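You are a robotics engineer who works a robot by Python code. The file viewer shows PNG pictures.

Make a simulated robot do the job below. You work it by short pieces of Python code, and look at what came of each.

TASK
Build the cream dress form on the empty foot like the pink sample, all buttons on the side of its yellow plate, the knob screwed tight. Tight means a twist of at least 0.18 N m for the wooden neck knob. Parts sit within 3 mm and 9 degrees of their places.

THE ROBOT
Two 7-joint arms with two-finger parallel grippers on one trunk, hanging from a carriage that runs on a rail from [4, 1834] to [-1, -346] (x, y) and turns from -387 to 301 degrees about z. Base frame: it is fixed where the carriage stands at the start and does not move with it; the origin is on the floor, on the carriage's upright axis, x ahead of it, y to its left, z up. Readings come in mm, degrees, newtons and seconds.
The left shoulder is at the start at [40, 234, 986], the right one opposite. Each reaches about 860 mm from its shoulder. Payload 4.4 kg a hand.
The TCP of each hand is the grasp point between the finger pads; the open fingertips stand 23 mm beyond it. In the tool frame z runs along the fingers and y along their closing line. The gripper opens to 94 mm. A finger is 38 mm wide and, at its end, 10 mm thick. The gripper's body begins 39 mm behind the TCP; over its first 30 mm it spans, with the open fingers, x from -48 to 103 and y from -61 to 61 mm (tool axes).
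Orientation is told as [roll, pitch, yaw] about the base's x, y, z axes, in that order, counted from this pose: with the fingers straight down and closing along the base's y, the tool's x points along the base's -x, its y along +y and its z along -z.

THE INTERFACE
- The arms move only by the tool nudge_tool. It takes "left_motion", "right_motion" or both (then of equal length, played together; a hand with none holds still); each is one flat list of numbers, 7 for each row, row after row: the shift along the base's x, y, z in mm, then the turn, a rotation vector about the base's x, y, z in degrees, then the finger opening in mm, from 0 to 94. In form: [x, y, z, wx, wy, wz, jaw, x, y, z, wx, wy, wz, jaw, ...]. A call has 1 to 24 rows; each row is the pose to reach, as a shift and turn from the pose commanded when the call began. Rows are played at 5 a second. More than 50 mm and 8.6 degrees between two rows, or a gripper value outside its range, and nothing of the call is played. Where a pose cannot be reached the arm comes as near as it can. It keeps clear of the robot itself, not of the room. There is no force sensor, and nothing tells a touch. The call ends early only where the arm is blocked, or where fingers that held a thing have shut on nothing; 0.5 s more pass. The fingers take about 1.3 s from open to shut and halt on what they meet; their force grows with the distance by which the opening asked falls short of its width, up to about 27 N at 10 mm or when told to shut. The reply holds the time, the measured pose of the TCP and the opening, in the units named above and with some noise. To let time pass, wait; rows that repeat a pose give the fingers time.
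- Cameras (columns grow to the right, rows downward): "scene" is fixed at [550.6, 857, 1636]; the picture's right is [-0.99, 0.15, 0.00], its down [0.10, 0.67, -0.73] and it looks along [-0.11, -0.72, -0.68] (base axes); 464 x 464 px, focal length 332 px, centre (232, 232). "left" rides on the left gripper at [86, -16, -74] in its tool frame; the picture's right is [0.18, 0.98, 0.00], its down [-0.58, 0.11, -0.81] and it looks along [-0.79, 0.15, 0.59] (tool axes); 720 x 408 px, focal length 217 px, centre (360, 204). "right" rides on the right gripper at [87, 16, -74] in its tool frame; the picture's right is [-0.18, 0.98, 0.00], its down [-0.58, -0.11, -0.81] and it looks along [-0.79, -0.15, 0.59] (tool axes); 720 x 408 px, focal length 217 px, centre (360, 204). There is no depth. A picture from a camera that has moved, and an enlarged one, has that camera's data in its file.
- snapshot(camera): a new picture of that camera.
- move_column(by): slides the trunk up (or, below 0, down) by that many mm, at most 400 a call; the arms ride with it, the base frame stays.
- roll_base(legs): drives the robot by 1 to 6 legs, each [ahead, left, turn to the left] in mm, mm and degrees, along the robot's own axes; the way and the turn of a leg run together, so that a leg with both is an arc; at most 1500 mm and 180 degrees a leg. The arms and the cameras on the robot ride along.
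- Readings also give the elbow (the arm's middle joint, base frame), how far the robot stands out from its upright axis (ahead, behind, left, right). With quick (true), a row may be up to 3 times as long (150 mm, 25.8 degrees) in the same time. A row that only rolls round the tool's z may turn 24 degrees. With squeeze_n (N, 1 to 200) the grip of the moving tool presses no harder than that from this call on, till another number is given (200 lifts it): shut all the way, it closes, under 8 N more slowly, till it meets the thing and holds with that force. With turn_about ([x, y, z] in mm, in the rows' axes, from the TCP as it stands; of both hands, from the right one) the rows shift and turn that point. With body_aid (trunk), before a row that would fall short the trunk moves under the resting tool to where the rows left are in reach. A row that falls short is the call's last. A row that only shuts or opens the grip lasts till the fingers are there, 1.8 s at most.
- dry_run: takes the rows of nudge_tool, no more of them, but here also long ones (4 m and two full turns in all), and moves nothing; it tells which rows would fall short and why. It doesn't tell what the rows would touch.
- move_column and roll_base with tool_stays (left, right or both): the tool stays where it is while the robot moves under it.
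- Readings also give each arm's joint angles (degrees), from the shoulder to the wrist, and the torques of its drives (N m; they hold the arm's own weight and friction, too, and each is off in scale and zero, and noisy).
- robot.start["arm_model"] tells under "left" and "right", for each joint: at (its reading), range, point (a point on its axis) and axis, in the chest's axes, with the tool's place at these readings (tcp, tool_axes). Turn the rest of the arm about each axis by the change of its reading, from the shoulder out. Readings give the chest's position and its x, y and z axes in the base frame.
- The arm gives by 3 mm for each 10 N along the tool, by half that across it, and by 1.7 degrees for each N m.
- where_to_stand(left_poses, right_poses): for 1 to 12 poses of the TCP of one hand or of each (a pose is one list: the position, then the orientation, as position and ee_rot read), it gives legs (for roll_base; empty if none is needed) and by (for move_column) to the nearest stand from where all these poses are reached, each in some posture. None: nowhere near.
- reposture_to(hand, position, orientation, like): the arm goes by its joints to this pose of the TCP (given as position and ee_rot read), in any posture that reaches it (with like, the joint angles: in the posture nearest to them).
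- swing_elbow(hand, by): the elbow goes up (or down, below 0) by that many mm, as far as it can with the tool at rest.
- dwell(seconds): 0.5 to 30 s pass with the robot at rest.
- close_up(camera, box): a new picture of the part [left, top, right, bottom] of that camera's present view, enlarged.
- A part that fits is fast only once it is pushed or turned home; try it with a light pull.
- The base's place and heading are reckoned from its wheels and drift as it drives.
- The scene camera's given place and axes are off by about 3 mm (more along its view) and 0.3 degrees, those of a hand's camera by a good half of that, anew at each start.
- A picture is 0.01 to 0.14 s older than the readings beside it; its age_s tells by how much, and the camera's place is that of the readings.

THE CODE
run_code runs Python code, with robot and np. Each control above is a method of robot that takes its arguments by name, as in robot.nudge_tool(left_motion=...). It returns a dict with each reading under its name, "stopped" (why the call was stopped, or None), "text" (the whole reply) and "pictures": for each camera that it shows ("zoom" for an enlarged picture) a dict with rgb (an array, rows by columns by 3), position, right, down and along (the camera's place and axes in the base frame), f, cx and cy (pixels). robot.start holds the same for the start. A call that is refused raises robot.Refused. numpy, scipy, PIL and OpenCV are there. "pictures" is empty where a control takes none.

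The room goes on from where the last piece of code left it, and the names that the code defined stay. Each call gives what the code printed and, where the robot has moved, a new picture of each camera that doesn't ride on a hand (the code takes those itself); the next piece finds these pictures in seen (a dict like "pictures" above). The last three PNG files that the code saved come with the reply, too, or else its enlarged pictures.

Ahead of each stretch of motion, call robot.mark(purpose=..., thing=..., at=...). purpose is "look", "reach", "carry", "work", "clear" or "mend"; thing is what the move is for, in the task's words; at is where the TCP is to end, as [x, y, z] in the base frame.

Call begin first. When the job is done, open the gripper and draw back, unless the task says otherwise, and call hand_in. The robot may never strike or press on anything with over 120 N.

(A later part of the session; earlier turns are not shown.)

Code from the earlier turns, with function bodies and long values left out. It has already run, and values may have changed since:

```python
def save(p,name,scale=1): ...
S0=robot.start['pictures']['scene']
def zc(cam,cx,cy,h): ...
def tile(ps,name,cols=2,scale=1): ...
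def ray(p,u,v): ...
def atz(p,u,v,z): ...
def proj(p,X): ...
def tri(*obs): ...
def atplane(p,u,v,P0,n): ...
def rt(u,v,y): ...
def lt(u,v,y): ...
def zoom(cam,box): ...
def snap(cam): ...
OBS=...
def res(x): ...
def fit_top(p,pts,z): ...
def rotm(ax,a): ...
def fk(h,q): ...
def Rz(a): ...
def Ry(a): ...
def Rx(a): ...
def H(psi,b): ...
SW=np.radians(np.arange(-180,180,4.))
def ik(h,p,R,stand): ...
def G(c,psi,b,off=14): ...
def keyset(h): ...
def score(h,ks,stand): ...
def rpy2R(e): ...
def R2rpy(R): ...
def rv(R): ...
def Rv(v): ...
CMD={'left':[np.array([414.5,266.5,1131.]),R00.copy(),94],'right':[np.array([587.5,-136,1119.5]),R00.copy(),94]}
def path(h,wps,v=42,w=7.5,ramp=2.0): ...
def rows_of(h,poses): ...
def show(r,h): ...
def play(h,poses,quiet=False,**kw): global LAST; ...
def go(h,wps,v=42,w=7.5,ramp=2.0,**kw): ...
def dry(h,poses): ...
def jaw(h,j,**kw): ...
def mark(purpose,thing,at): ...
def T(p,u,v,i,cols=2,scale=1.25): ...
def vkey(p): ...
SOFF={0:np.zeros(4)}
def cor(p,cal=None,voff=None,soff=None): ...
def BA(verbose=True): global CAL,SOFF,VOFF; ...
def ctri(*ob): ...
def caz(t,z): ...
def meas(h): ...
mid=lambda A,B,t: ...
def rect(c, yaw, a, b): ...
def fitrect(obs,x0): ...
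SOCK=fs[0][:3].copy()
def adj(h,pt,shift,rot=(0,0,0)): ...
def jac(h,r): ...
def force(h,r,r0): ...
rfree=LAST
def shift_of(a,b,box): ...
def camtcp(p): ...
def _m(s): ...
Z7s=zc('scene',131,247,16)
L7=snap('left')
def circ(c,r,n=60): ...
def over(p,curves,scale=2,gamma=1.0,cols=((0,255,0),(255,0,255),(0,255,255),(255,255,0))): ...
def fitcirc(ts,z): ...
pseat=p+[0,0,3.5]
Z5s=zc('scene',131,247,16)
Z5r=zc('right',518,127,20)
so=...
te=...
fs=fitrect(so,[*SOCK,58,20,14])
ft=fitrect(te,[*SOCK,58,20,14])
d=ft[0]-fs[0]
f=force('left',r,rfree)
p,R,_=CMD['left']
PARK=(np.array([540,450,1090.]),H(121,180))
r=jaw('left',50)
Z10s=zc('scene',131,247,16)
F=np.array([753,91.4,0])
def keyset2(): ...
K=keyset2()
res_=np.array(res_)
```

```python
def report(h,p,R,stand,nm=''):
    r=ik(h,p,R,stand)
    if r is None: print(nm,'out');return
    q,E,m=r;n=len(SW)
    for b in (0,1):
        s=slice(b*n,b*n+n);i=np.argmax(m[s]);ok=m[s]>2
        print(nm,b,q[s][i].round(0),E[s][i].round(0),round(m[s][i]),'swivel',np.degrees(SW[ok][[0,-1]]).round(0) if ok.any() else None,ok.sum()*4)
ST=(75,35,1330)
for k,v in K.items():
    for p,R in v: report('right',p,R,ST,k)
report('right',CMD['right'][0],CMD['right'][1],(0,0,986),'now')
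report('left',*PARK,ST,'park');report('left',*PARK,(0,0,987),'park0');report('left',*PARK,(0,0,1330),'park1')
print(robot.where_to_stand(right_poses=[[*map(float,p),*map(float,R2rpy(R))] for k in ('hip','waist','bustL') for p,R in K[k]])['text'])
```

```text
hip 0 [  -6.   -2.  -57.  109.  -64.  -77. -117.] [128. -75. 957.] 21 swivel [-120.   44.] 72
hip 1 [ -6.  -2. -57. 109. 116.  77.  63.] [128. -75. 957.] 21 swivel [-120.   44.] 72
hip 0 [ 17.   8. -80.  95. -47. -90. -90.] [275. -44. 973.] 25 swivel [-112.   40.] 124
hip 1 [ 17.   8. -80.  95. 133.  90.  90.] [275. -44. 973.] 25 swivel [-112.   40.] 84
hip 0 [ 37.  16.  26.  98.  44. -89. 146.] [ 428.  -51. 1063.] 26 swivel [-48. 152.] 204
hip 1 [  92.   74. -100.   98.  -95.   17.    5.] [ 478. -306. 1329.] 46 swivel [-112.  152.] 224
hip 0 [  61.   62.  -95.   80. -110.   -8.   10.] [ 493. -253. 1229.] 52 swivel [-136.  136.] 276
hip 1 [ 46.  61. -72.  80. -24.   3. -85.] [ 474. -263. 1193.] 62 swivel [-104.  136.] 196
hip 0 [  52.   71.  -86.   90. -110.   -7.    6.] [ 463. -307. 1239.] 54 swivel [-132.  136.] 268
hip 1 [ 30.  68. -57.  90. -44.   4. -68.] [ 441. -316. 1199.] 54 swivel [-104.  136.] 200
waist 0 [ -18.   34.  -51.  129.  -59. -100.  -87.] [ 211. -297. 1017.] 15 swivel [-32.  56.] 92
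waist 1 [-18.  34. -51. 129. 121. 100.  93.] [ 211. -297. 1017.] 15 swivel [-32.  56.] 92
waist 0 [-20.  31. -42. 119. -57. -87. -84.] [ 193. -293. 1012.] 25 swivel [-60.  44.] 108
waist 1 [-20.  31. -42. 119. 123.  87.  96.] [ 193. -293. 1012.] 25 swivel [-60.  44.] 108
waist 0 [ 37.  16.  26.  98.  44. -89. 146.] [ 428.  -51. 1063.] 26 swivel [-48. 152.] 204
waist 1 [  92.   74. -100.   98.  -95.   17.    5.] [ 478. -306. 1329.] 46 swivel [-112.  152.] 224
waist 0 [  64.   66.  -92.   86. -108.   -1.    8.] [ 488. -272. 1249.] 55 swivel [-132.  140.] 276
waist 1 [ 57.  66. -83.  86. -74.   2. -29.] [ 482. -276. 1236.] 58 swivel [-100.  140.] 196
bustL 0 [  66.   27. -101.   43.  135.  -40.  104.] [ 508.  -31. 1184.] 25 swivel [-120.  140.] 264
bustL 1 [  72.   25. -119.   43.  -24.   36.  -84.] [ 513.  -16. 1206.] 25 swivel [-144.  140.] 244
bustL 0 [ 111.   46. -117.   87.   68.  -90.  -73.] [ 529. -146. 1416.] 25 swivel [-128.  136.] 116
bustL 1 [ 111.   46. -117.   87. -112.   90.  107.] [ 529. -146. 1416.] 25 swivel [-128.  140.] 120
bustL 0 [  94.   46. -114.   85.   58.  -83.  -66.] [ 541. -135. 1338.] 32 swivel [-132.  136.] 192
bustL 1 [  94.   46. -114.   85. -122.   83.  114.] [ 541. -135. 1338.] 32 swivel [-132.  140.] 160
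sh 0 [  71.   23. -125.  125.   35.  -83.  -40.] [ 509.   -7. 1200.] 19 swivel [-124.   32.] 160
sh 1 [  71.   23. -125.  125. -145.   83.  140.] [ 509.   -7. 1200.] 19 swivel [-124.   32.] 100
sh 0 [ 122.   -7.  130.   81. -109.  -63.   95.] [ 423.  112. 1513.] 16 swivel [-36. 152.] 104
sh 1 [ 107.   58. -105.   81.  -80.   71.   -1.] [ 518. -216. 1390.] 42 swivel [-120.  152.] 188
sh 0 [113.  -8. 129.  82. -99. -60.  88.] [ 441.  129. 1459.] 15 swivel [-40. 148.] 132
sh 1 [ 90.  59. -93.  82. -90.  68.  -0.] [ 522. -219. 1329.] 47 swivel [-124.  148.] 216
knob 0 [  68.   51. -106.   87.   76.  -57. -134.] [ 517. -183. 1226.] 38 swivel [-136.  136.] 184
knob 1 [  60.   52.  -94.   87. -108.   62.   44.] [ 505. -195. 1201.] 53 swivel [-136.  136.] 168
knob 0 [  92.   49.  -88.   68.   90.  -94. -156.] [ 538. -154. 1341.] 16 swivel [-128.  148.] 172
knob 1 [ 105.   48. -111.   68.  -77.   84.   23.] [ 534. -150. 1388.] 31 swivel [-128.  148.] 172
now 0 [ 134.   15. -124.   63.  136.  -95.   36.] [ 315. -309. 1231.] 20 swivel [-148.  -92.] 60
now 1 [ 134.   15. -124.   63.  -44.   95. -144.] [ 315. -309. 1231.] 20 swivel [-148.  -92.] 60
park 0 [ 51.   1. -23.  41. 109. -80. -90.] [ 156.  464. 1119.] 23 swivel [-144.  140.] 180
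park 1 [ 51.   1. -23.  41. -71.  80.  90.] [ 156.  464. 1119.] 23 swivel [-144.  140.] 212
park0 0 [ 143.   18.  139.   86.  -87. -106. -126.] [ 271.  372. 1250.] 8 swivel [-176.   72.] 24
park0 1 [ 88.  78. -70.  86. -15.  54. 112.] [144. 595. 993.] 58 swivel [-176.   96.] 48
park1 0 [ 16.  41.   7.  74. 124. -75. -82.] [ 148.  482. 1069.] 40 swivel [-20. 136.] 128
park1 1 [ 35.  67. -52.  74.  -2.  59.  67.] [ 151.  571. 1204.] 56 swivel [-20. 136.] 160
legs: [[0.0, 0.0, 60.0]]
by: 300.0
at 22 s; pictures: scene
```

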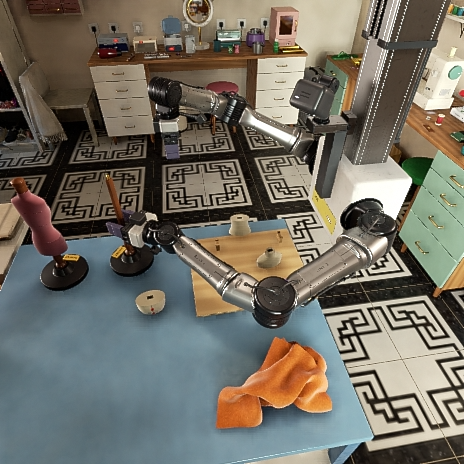

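```python
ST=(0,45,1330);PARK=(np.array([465,425,1095.]),H(131,180))
for st in [(0,0,987),(0,0,1330),ST]: report('left',*PARK,st,'park')
p,R,_=CMD['left']
ps=path('left',[(p-55*R[:,2]+[0,0,8],R,70),([600,250,1070],mid(R,PARK[1],.5),94),(PARK[0],PARK[1],94)])
if dry('left',ps):
    mark('clear','pole',PARK[0])
    r=play('left',ps)
    L10=snap('left');R10=snap('right');tile([L10,R10],'a.png',1,1.5)
    Z10st=zc('scene',*proj(cor(S0),[753,91,1155]),16)
    Z10rt=zc('right',*proj(cor(R10),[753,91,1155]),25)
    Z10lt=zc('left',*proj(cor(L10),[753,91,1155]),15)
    save(Z10st,'b.png',2);tile([Z10rt,Z10lt],'c.png',1,2)
```

```text
park 0 [ 24.  65.  17. 109. 120. -55. -28.] [128. 579. 865.] 35 swivel [-180.  176.] 76
park 1 [  2.  83.  23. 109. -35.  39. 133.] [ 70. 607. 954.] 35 swivel [-180.  176.] 76
park 0 [ -1.  31.  25.  99. 112. -68. -69.] [  62.  437. 1014.] 45 swivel [-24. 124.] 128
park 1 [ -1.  31.  25.  99. -68.  68. 111.] [  62.  437. 1014.] 45 swivel [-24. 124.] 152
park 0 [ 52.  10. -47.  54. 130. -65. -89.] [  51.  439. 1116.] 33 swivel [-32. 140.] 148
park 1 [ 57.  13. -63.  54. -33.  60.  84.] [  46.  463. 1143.] 36 swivel [-32. 140.] 176
dry: 13 every row is in reach
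t 25.2 stopped None left [465.3, 427.1, 1093.9] [24.2, -89.7, -73.0] grip 93.8 | err [ 0.3  2.1 -1.1] [0.29 0.09 0.2 ]
   q [154.5, 93.3, -133.6, 108.6, -26.4, 37.3, 126.1] tau [8.25, -15.46, 9.28, -0.92, 0.35, -0.55, -0.11] elbow [57.2, 610.7, 977.3] chest [-0.7, -0.8, 984.3]
at 25 s; pictures: scene, a.png, b.png, c.png
```

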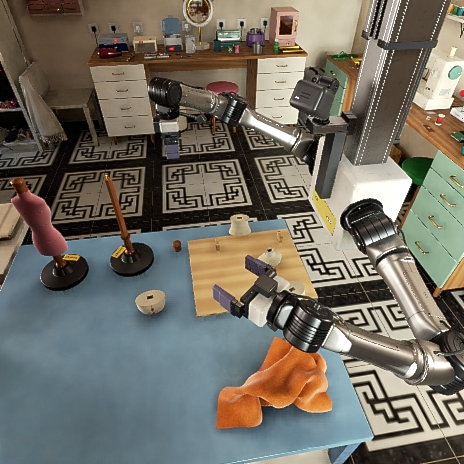

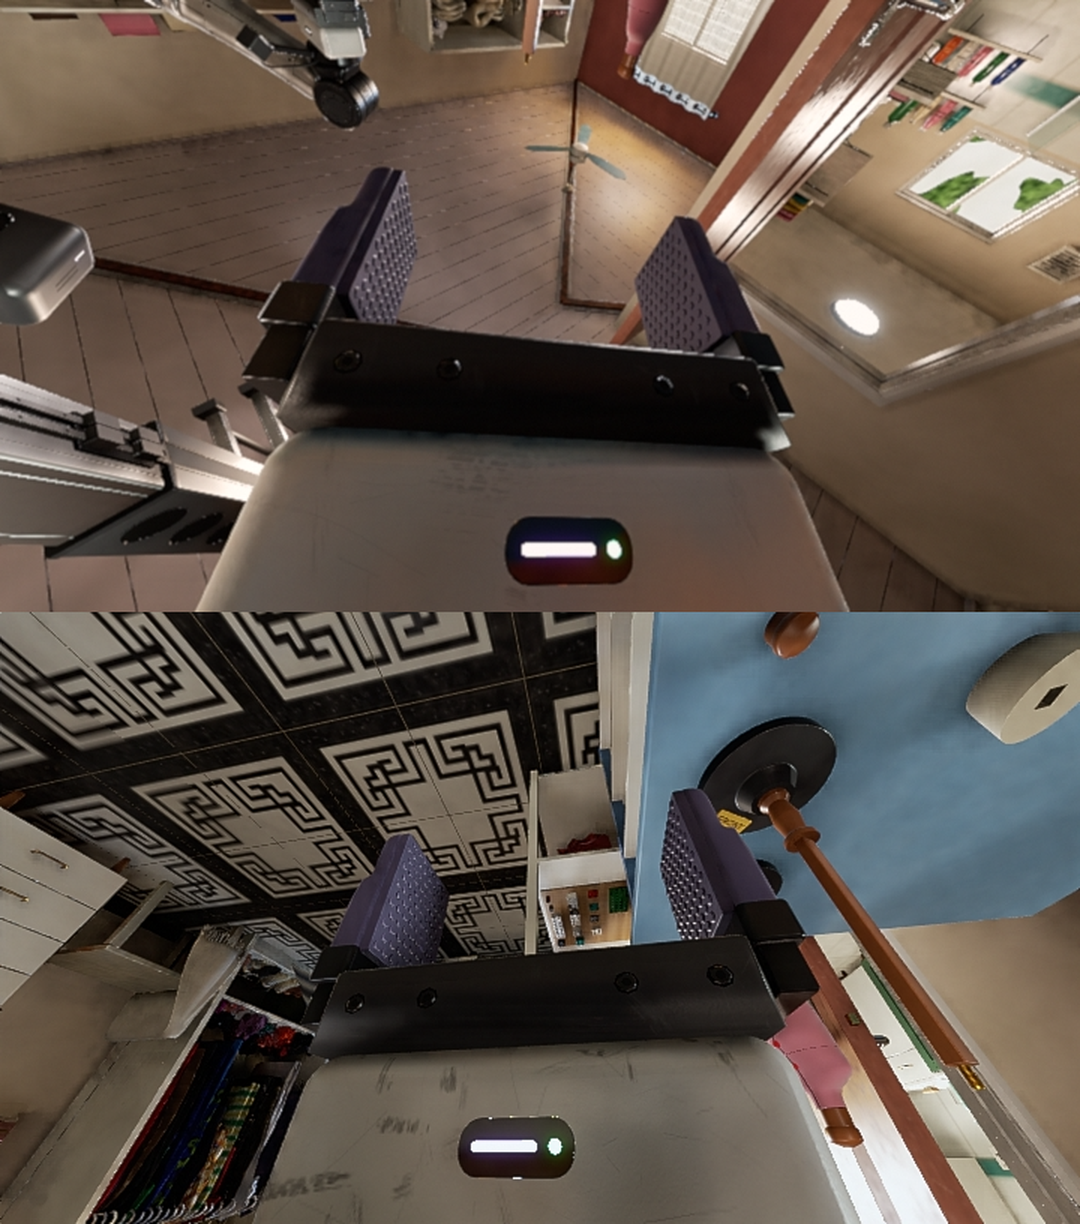

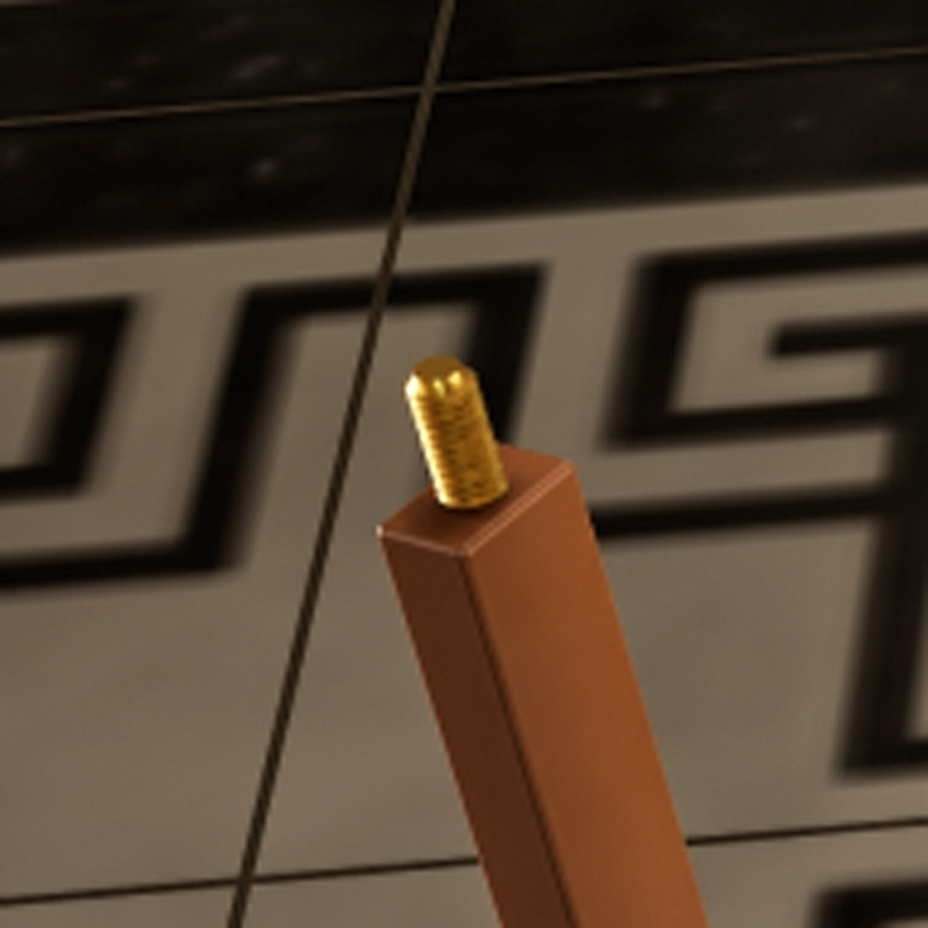

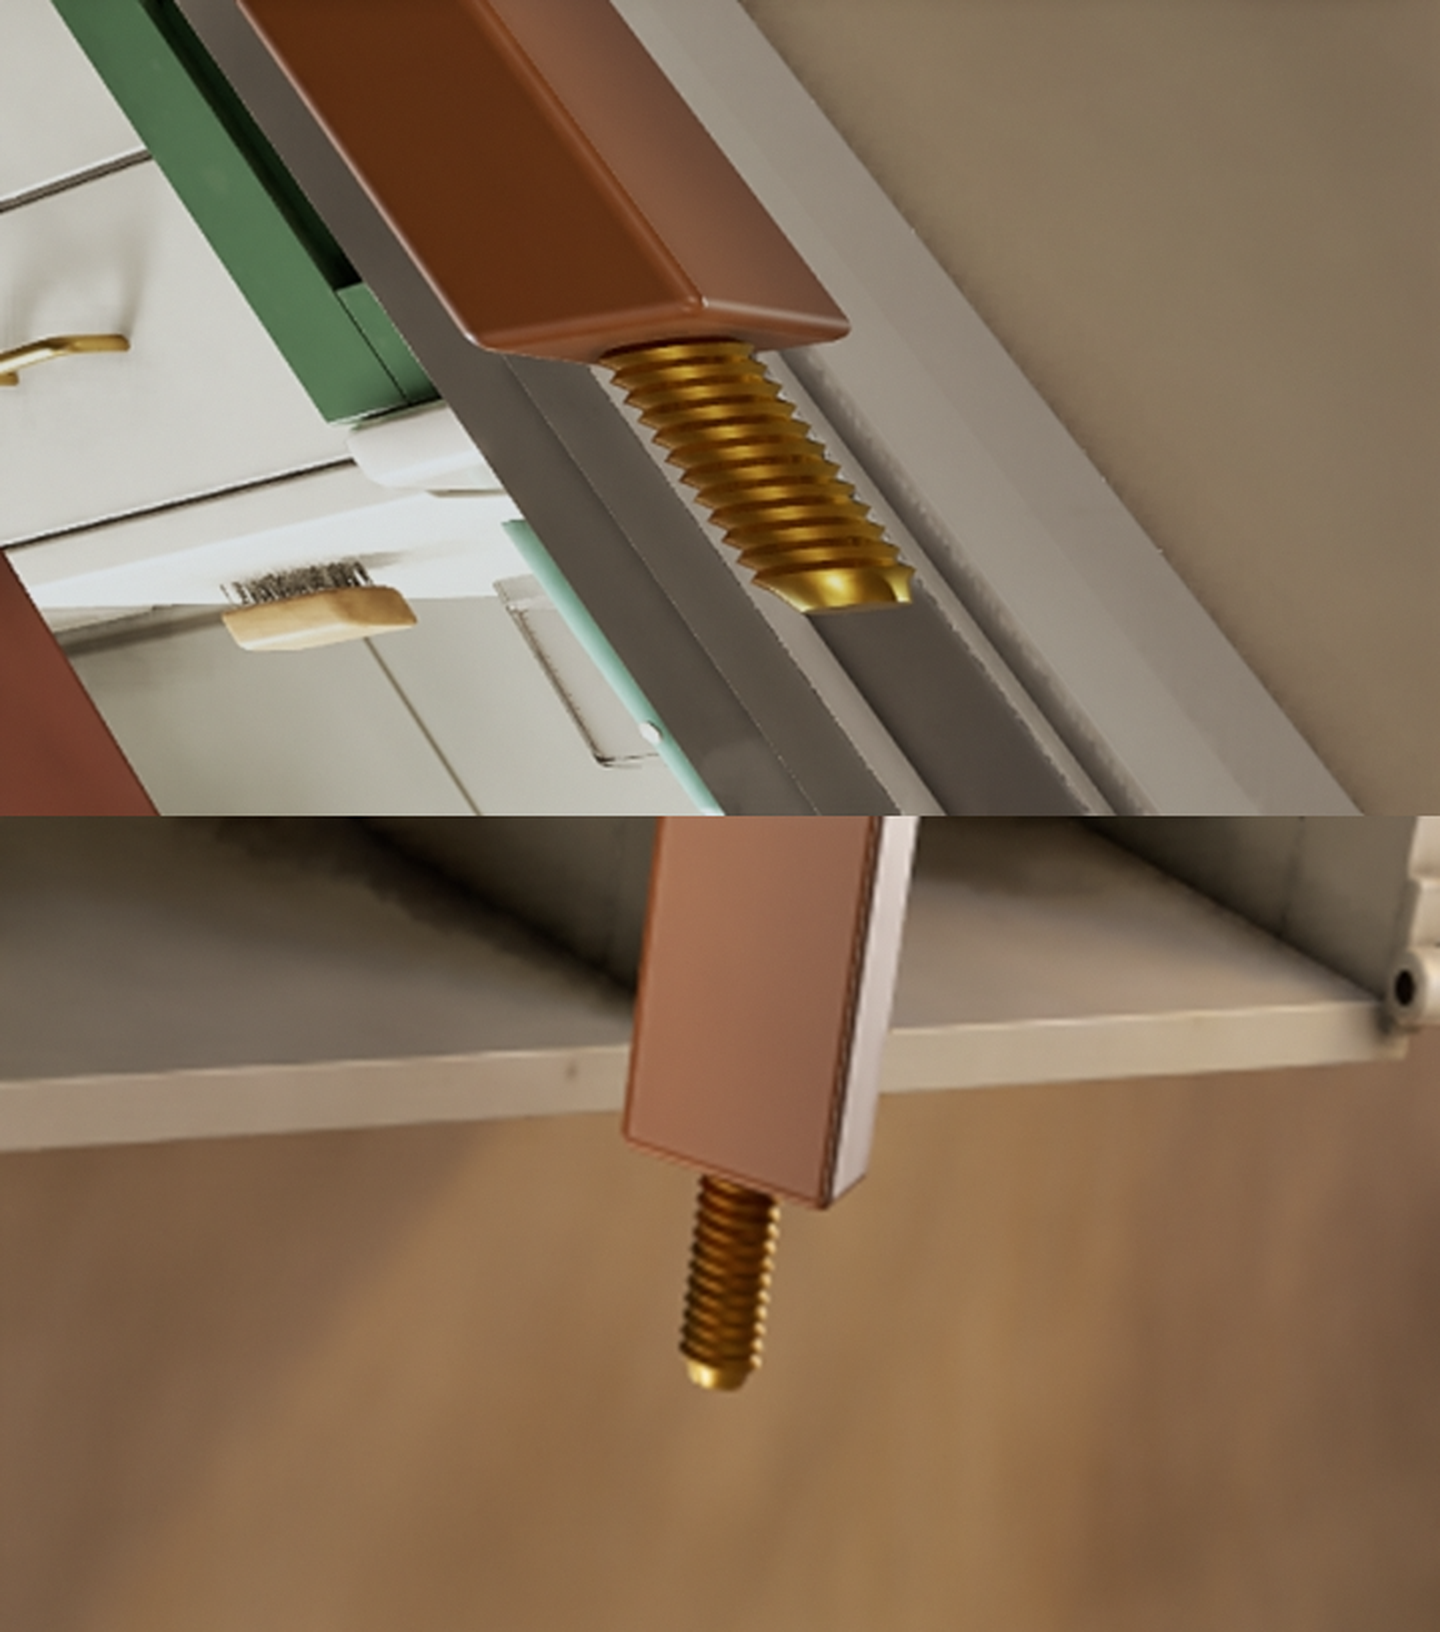

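```python
OBS.append([(Z10st,437/2,367/2),(Z10rt,858/2,607/2),(Z10lt,716/2,(1383-816)/2)])
OBS.append([(Z10st,575/2,463/2),(Z10rt,699/2,302/2),(Z10lt,621/2,(1140-816)/2)])
OBS.append([(Z10st,463/2,556/2),(Z10rt,855/2,330/2),(Z10lt,826/2,(1211-816)/2)])
BA()
tp=[(Z10st,i,u/2,v/2) for i,u,v in [(1,575,463),(2,463,556),(3,375,531)]]+[(Z10rt,i,u/2,v/2) for i,u,v in [(0,469,345),(1,699,302),(2,855,330)]]+[(Z10lt,i,u/2,(v-816)/2) for i,u,v in [(1,621,1140),(2,826,1211),(3,868,1178)]]
fp_=fitrect(tp,[*SOCK[:2],1150,58,16,10]);print(fp_,ctri(*OBS[-3]));print(fitrect(so,[*SOCK,58,20,14]))
Z10col=zc('scene',*proj(cor(S0),[753,91,930]),30)
mark('reach','hip section',[285,317,876])
r=robot.move_column(by=345,tool_stays='left');LAST=r;print(r['text'])
if not r['stopped']:
    r=robot.roll_base(legs=[[0,0,45]],tool_stays='left');LAST=r;print(r['text'])
```

```text
[[ 0.91 -2.98  3.96  0.07  0.28  0.29]
 [-0.9   0.3   1.6   0.11  0.02  0.23]
 [-2.56  1.82 -3.29  0.09  0.05 -0.02]] cost 41.54938129076558 {0: array([0., 0., 0., 0.])}
(array([ 753.37,   90.72, 1151.08,   58.46,   15.65,    9.62]), np.float64(0.1077178735883706)) (array([ 753.26,   90.73, 1164.67]), array([0.05, 0.06, 0.04]))
(array([753.46,  91.05, 879.27,  58.25,  20.49,  14.76]), np.float64(0.14105948676046864))
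time: 30.8
left_position: [465.7, 426.9, 1093.8]
left_ee_rot: [40.9, -89.7, -89.8]
left_grip_width: 93.8
left_joint angles: [102.4, 79.0, -146.8, 98.2, 46.9, 51.2, 26.1]
left_joint torques: [10.47, -2.96, 7.45, 0.63, 0.2, 0.91, -0.08]
left_elbow: [133.9, 597.1, 1323.1]
right_position: [588.3, -136.5, 1462.6]
right_ee_rot: [0.0, 0.0, 0.0]
right_grip_width: 94.2
right_joint angles: [113.7, 19.9, -80.6, 63.0, 103.3, -115.2, 48.0]
right_joint torques: [23.42, -1.54, 7.42, -3.59, -0.1, -0.05, 0.09]
right_elbow: [371.6, -334.6, 1479.4]
trunk travel left (down, up): [-468.0, 302.0]
robot x, y, heading: [0.6, -1.0, 0.0]
stands out: [643.0, 94.0, 666.0, 410.0]
chest position: [-0.6, 0.5, 1330.5]
chest axes: [[1.0, 0.0, 0.0], [0.0, 1.0, 0.0], [0.0, 0.0, 1.0]]
time: 37.6
left_position: [467.3, 425.3, 1093.4]
left_ee_rot: [-88.2, -90.0, 39.1]
left_grip_width: 93.8
left_joint angles: [85.7, 9.0, -134.4, 53.2, 48.7, 64.7, 47.6]
left_joint torques: [23.7, 0.06, 5.84, -2.99, 0.67, 0.78, -0.18]
left_elbow: [98.2, 482.2, 1281.1]
right_position: [512.3, 317.9, 1464.9]
right_ee_rot: [-0.1, 0.0, 44.8]
right_grip_width: 94.2
right_joint angles: [113.8, 19.8, -80.5, 63.0, 103.3, -115.2, 48.0]
right_joint torques: [22.93, -0.62, 7.32, -3.78, -0.1, 0.05, 0.12]
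right_elbow: [498.4, 24.3, 1477.7]
trunk travel left (down, up): [-468.0, 302.0]
robot x, y, heading: [-4.6, 3.7, 44.7]
stands out: [699.0, 94.0, 354.0, 410.0]
chest position: [-0.6, 0.4, 1330.9]
chest axes: [[0.7092, 0.7051, 0.0], [-0.7051, 0.7092, -0.0001], [0.0, 0.0001, 1.0]]
at 38 s; pictures: scene, 111_zoom.png
```

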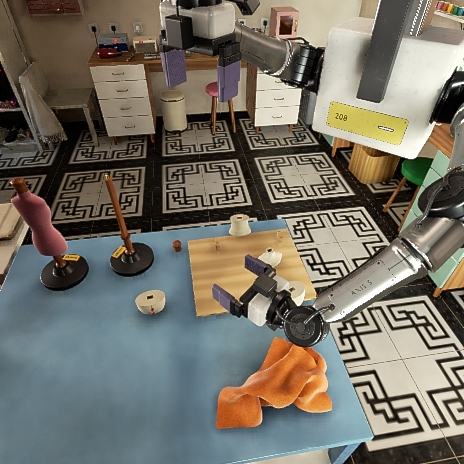

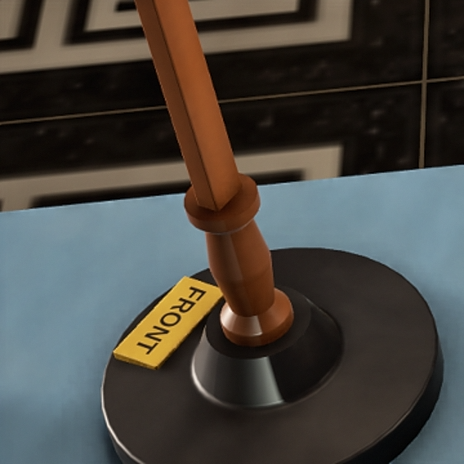

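```python
STAND=1;SOFF[1]=np.zeros(4);PIV=np.zeros(3)
for h in ('left','right'): CMD[h]=[*meas(h),94]
ST=(0,44.8,1331)
L11=snap('left');R11=snap('right')
Z11lt=zc('left',*proj(cor(L11),[753,91,1155]),15)
HIP=np.array([296.6,322,0])
pg,Rg=G(HIP+[0,0,872],24,25)
pre=pg-45*Rg[:,2]+[0,0,55]
ps=path('right',[([450,270,1330],H(275,85),94),([375,255,1190],H(325,70),94),([295,275,1055],H(362,48),94),(pre,Rg,94)],w=8)
print(pg,pre)
dry('right',ps);dry('right',ps+[(pg,Rg,94)])
for p,R,j in ps[::4]: report('right',p,R,ST)
save(R11,'a.png',2);save(Z11lt,'b.png',2)
```

```text
[285.01 316.84 877.92] [247.75 300.25 951.93]
dry: 24 every row is in reach
dry: 24 every row is in reach
 0 [ 135.   16. -124.   65.  136.  -94.   35.] [ 443.   -1. 1576.] 21 swivel [-148.  -92.] 60
 1 [ 135.   16. -124.   65.  -44.   94. -145.] [ 443.   -1. 1576.] 21 swivel [-148.  -92.] 60
 0 [ 130.   25. -118.   86.  127.  -89.   20.] [ 482.  -35. 1548.] 26 swivel [-148.  -84.] 68
 1 [ 122.   27. -105.   86.  -61.   96. -155.] [ 506.  -32. 1510.] 17 swivel [-136.  -84.] 56
 0 [ 126.   25. -117.  100.  120.  -84.    2.] [ 497.  -27. 1523.] 30 swivel [-148.  -84.] 68
 1 [ 142.   12. -142.  100.  -40.   67.  167.] [ 414.   -7. 1606.] 5 swivel [-148.  -84.] 20
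 0 [ 118.   20. -117.  109.  106.  -84.  -11.] [ 498.   17. 1488.] 30 swivel [-156.  -88.] 72
 1 [ 133.   10. -136.  109.  -59.   65.  161.] [ 426.   36. 1569.] 11 swivel [-156. -120.] 40
 0 [ 107.    9. -119.  115.   86.  -88.  -14.] [ 471.   96. 1429.] 27 swivel [-160.  -92.] 72
 1 [  93.   14. -104.  115. -104.  106.  163.] [ 501.   78. 1340.] 9 swivel [-160.  -92.] 72
 0 [  94.   -8. -128.  112.   62.  -98.  -16.] [ 403.  174. 1337.] 15 swivel [-144.   16.] 72
 1 [  89.   -4. -124.  112. -123.  104.  160.] [ 421.  160. 1307.] 11 swivel [-136.   16.] 64
 0 [  16.    2.  -71.  101.  -51. -100. -101.] [261. -47. 973.] 15 swivel [-124.   32.] 68
 1 [ 16.   2. -71. 101. 129. 100.  79.] [261. -47. 973.] 15 swivel [-124.   32.] 68
at 38 s; pictures: scene, a.png, b.png
```

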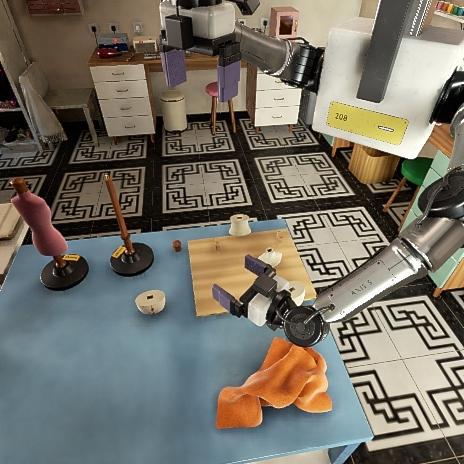

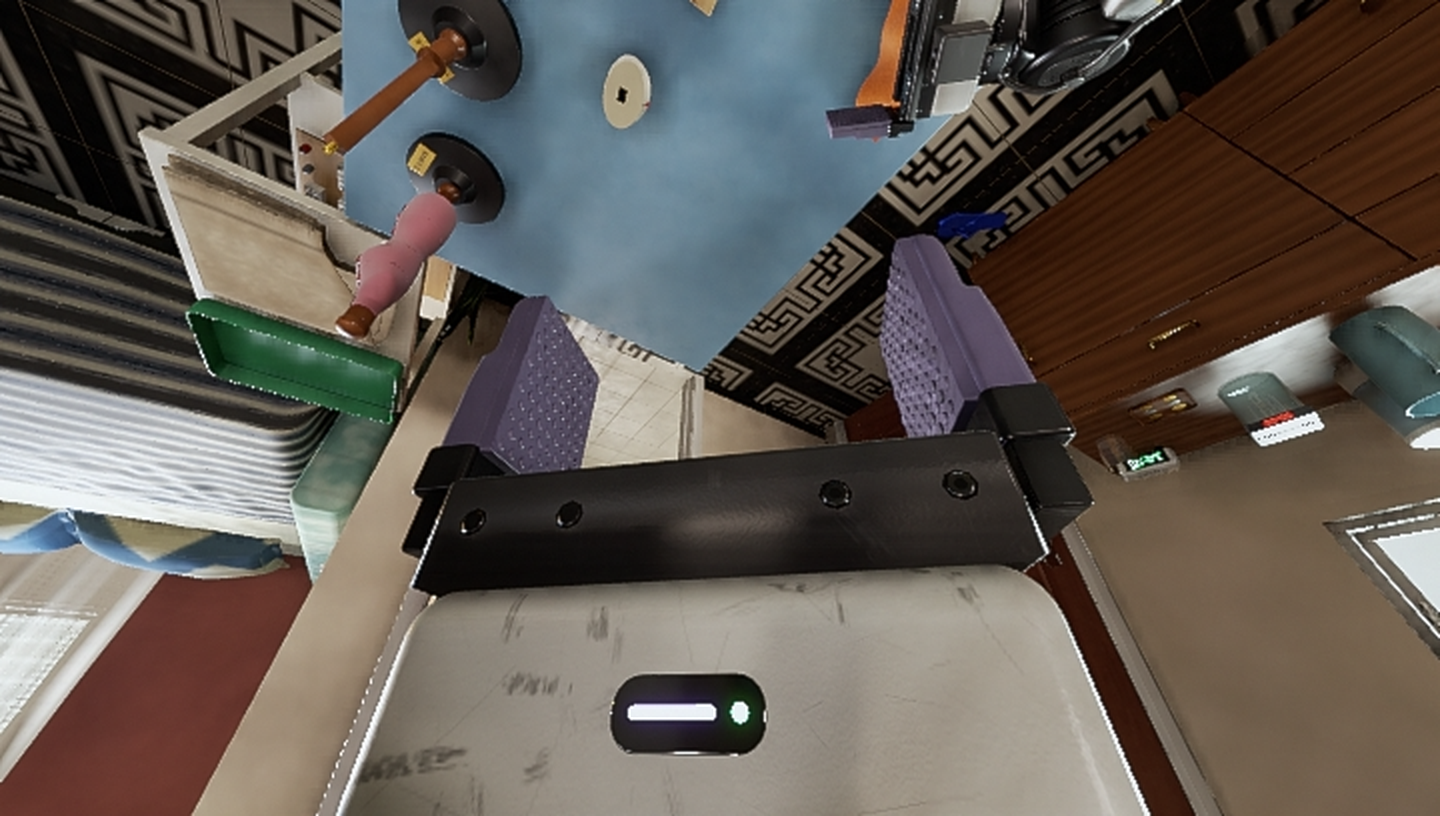

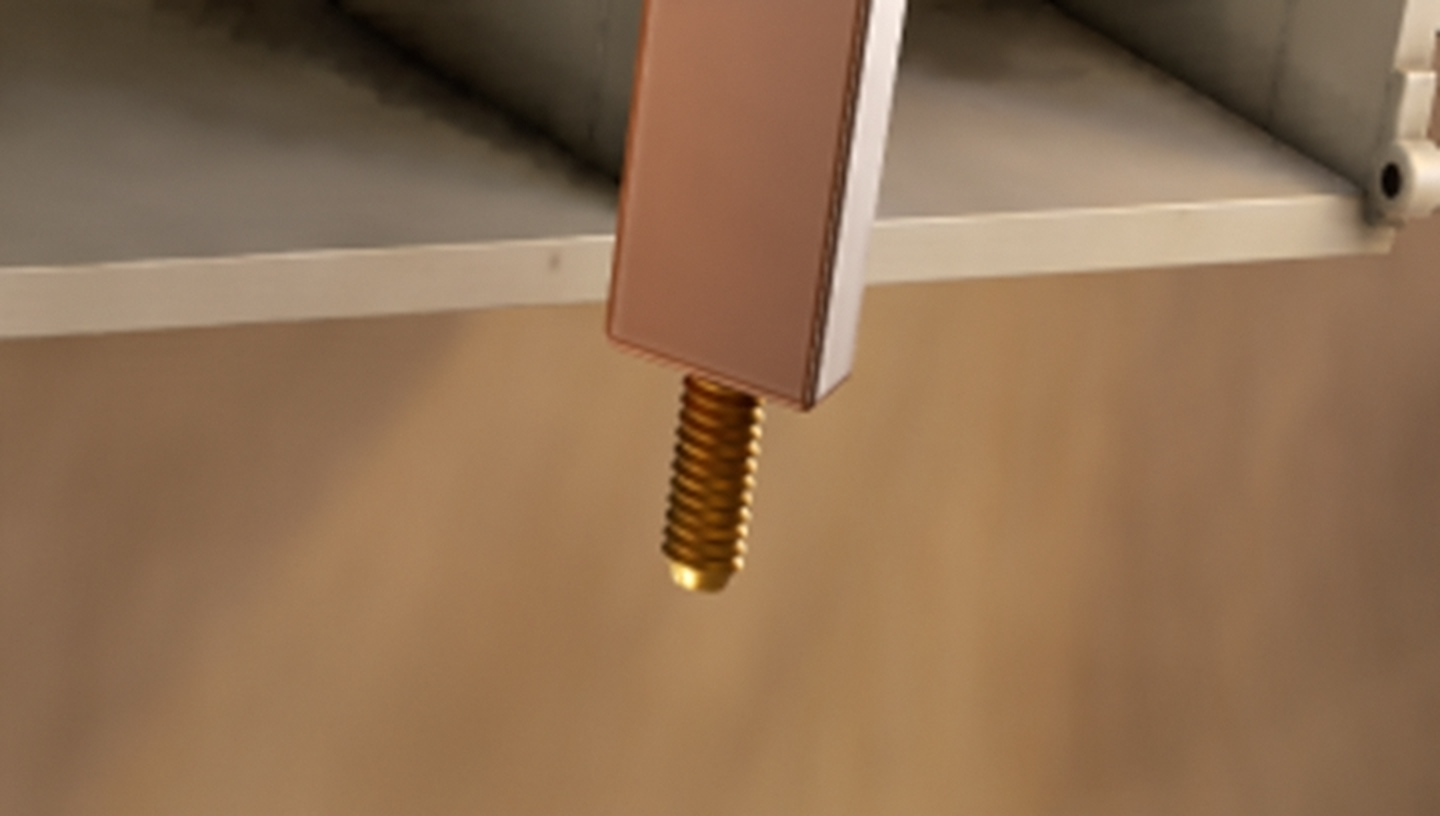

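```python
def zat(cam,full,X,h): return zc(cam,*proj(cor(full),X),h)
Z11={'bust':zat('right',R11,[686,280,884],22),'top':zat('right',R11,[753,91,1155],15),'board':zat('right',R11,[565,335,846],15)}
tile([Z11['bust'],Z11['top'],Z11['board']],'b.png',2,1.25)
ps=path('right',[([450,260,1330],H(275,82),94),([385,240,1190],H(325,62),94),([305,265,1060],H(364,40),94),(pre,Rg,94)],w=8.3,v=46)
print(len(ps))
if dry('right',ps):
    mark('reach','hip section',pg)
    r=play('right',ps)
    R12=snap('right');save(R12,'a.png',2)
```

```text
Traceback (most recent call last):
  File "code34", line 3, in <module>
    Z11={'bust':zat('right',R11,[686,280,884],22),'top':zat('right',R11,[753,91,1155],15),'board':zat('right',R11,[565,335,846],15)}
                                                                                                  ~~~^^^^^^^^^^^^^^^^^^^^^^^^^^^^^^
  File "code34", line 2, in zat
    def zat(cam,full,X,h): return zc(cam,*proj(cor(full),X),h)
                                  ~~^^^^^^^^^^^^^^^^^^^^^^^^^^
  File "code2", line 6, in zc
    return zoom(cam,[cx-h*720/408,cy-h,cx+h*720/408,cy+h])
  File "code8", line 11, in zoom
    p=robot.close_up(camera=cam,box=[float(b) for b in box])['pictures']['zoom']; p['cam']=cam; p['stand']=STAND; return p
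      ~~~~~~~~~~~~~~^^^^^^^^^^^^^^^^^^^^^^^^^^^^^^^^^^^^^^^^
Refused: -7.067507154826444 is not a number from 0 to 408
at 38 s; pictures: 121_zoom.png, 122_zoom.png
```

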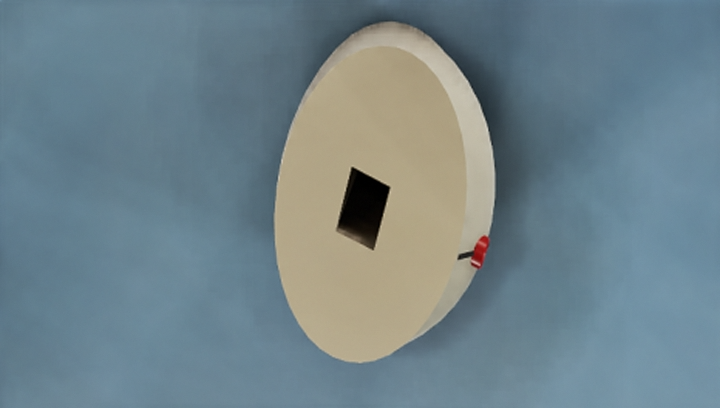

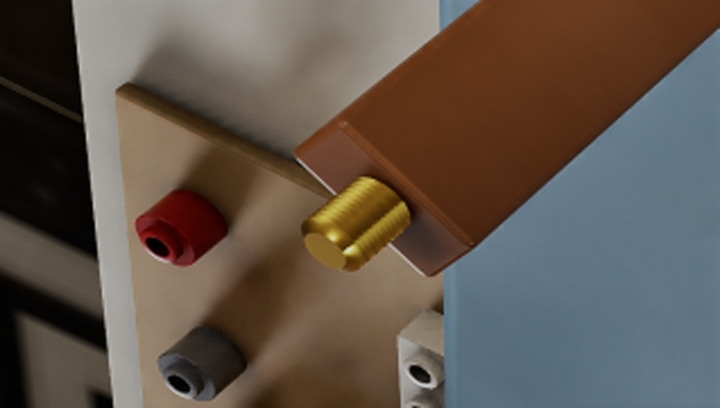

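```python
def zc(cam,cx,cy,h):
    W,Hh=(464,464) if cam=='scene' else (720,408);w=h*W/Hh
    cx=min(max(cx,w+1e-3),W-w-1e-3);cy=min(max(cy,h+1e-3),Hh-h-1e-3)
    return zoom(cam,[cx-w,cy-h,cx+w,cy+h])
Z11={'bust':zat('right',R11,[686,280,884],22),'top':zat('right',R11,[753,91,1155],15),'board':zat('right',R11,[565,335,846],15)}
tile([Z11['bust'],Z11['top'],Z11['board']],'b.png',2,1)
ps=path('right',[([450,260,1330],H(275,82),94),([385,240,1190],H(325,62),94),([305,265,1060],H(364,40),94),(pre,Rg,94)],w=8.3,v=46)
print(len(ps))
if dry('right',ps):
    mark('reach','hip section',pg)
    r=play('right',ps)
    R12=snap('right');save(R12,'a.png',2)
    Z12=zat('right',R12,HIP+[0,0,890],60);save(Z12,'c.png',2)
```

```text
23
dry: 23 every row is in reach
t 42.6 stopped None right [247.0, 300.2, 953.0] [0.2, 65.0, -155.8] grip 94.2 | err [-0.75 -0.05  1.07] [-0.08 -0.03  0.02]
   q [79.5, -16.5, -138.4, 100.7, 39.2, -108.8, -22.6] tau [16.2, -3.29, 6.58, -1.59, -0.39, -0.83, 0.1] elbow [346.8, 194.1, 1244.5] chest [0.2, 1.5, 1331.4]
at 43 s; pictures: scene, b.png, a.png, c.png
```

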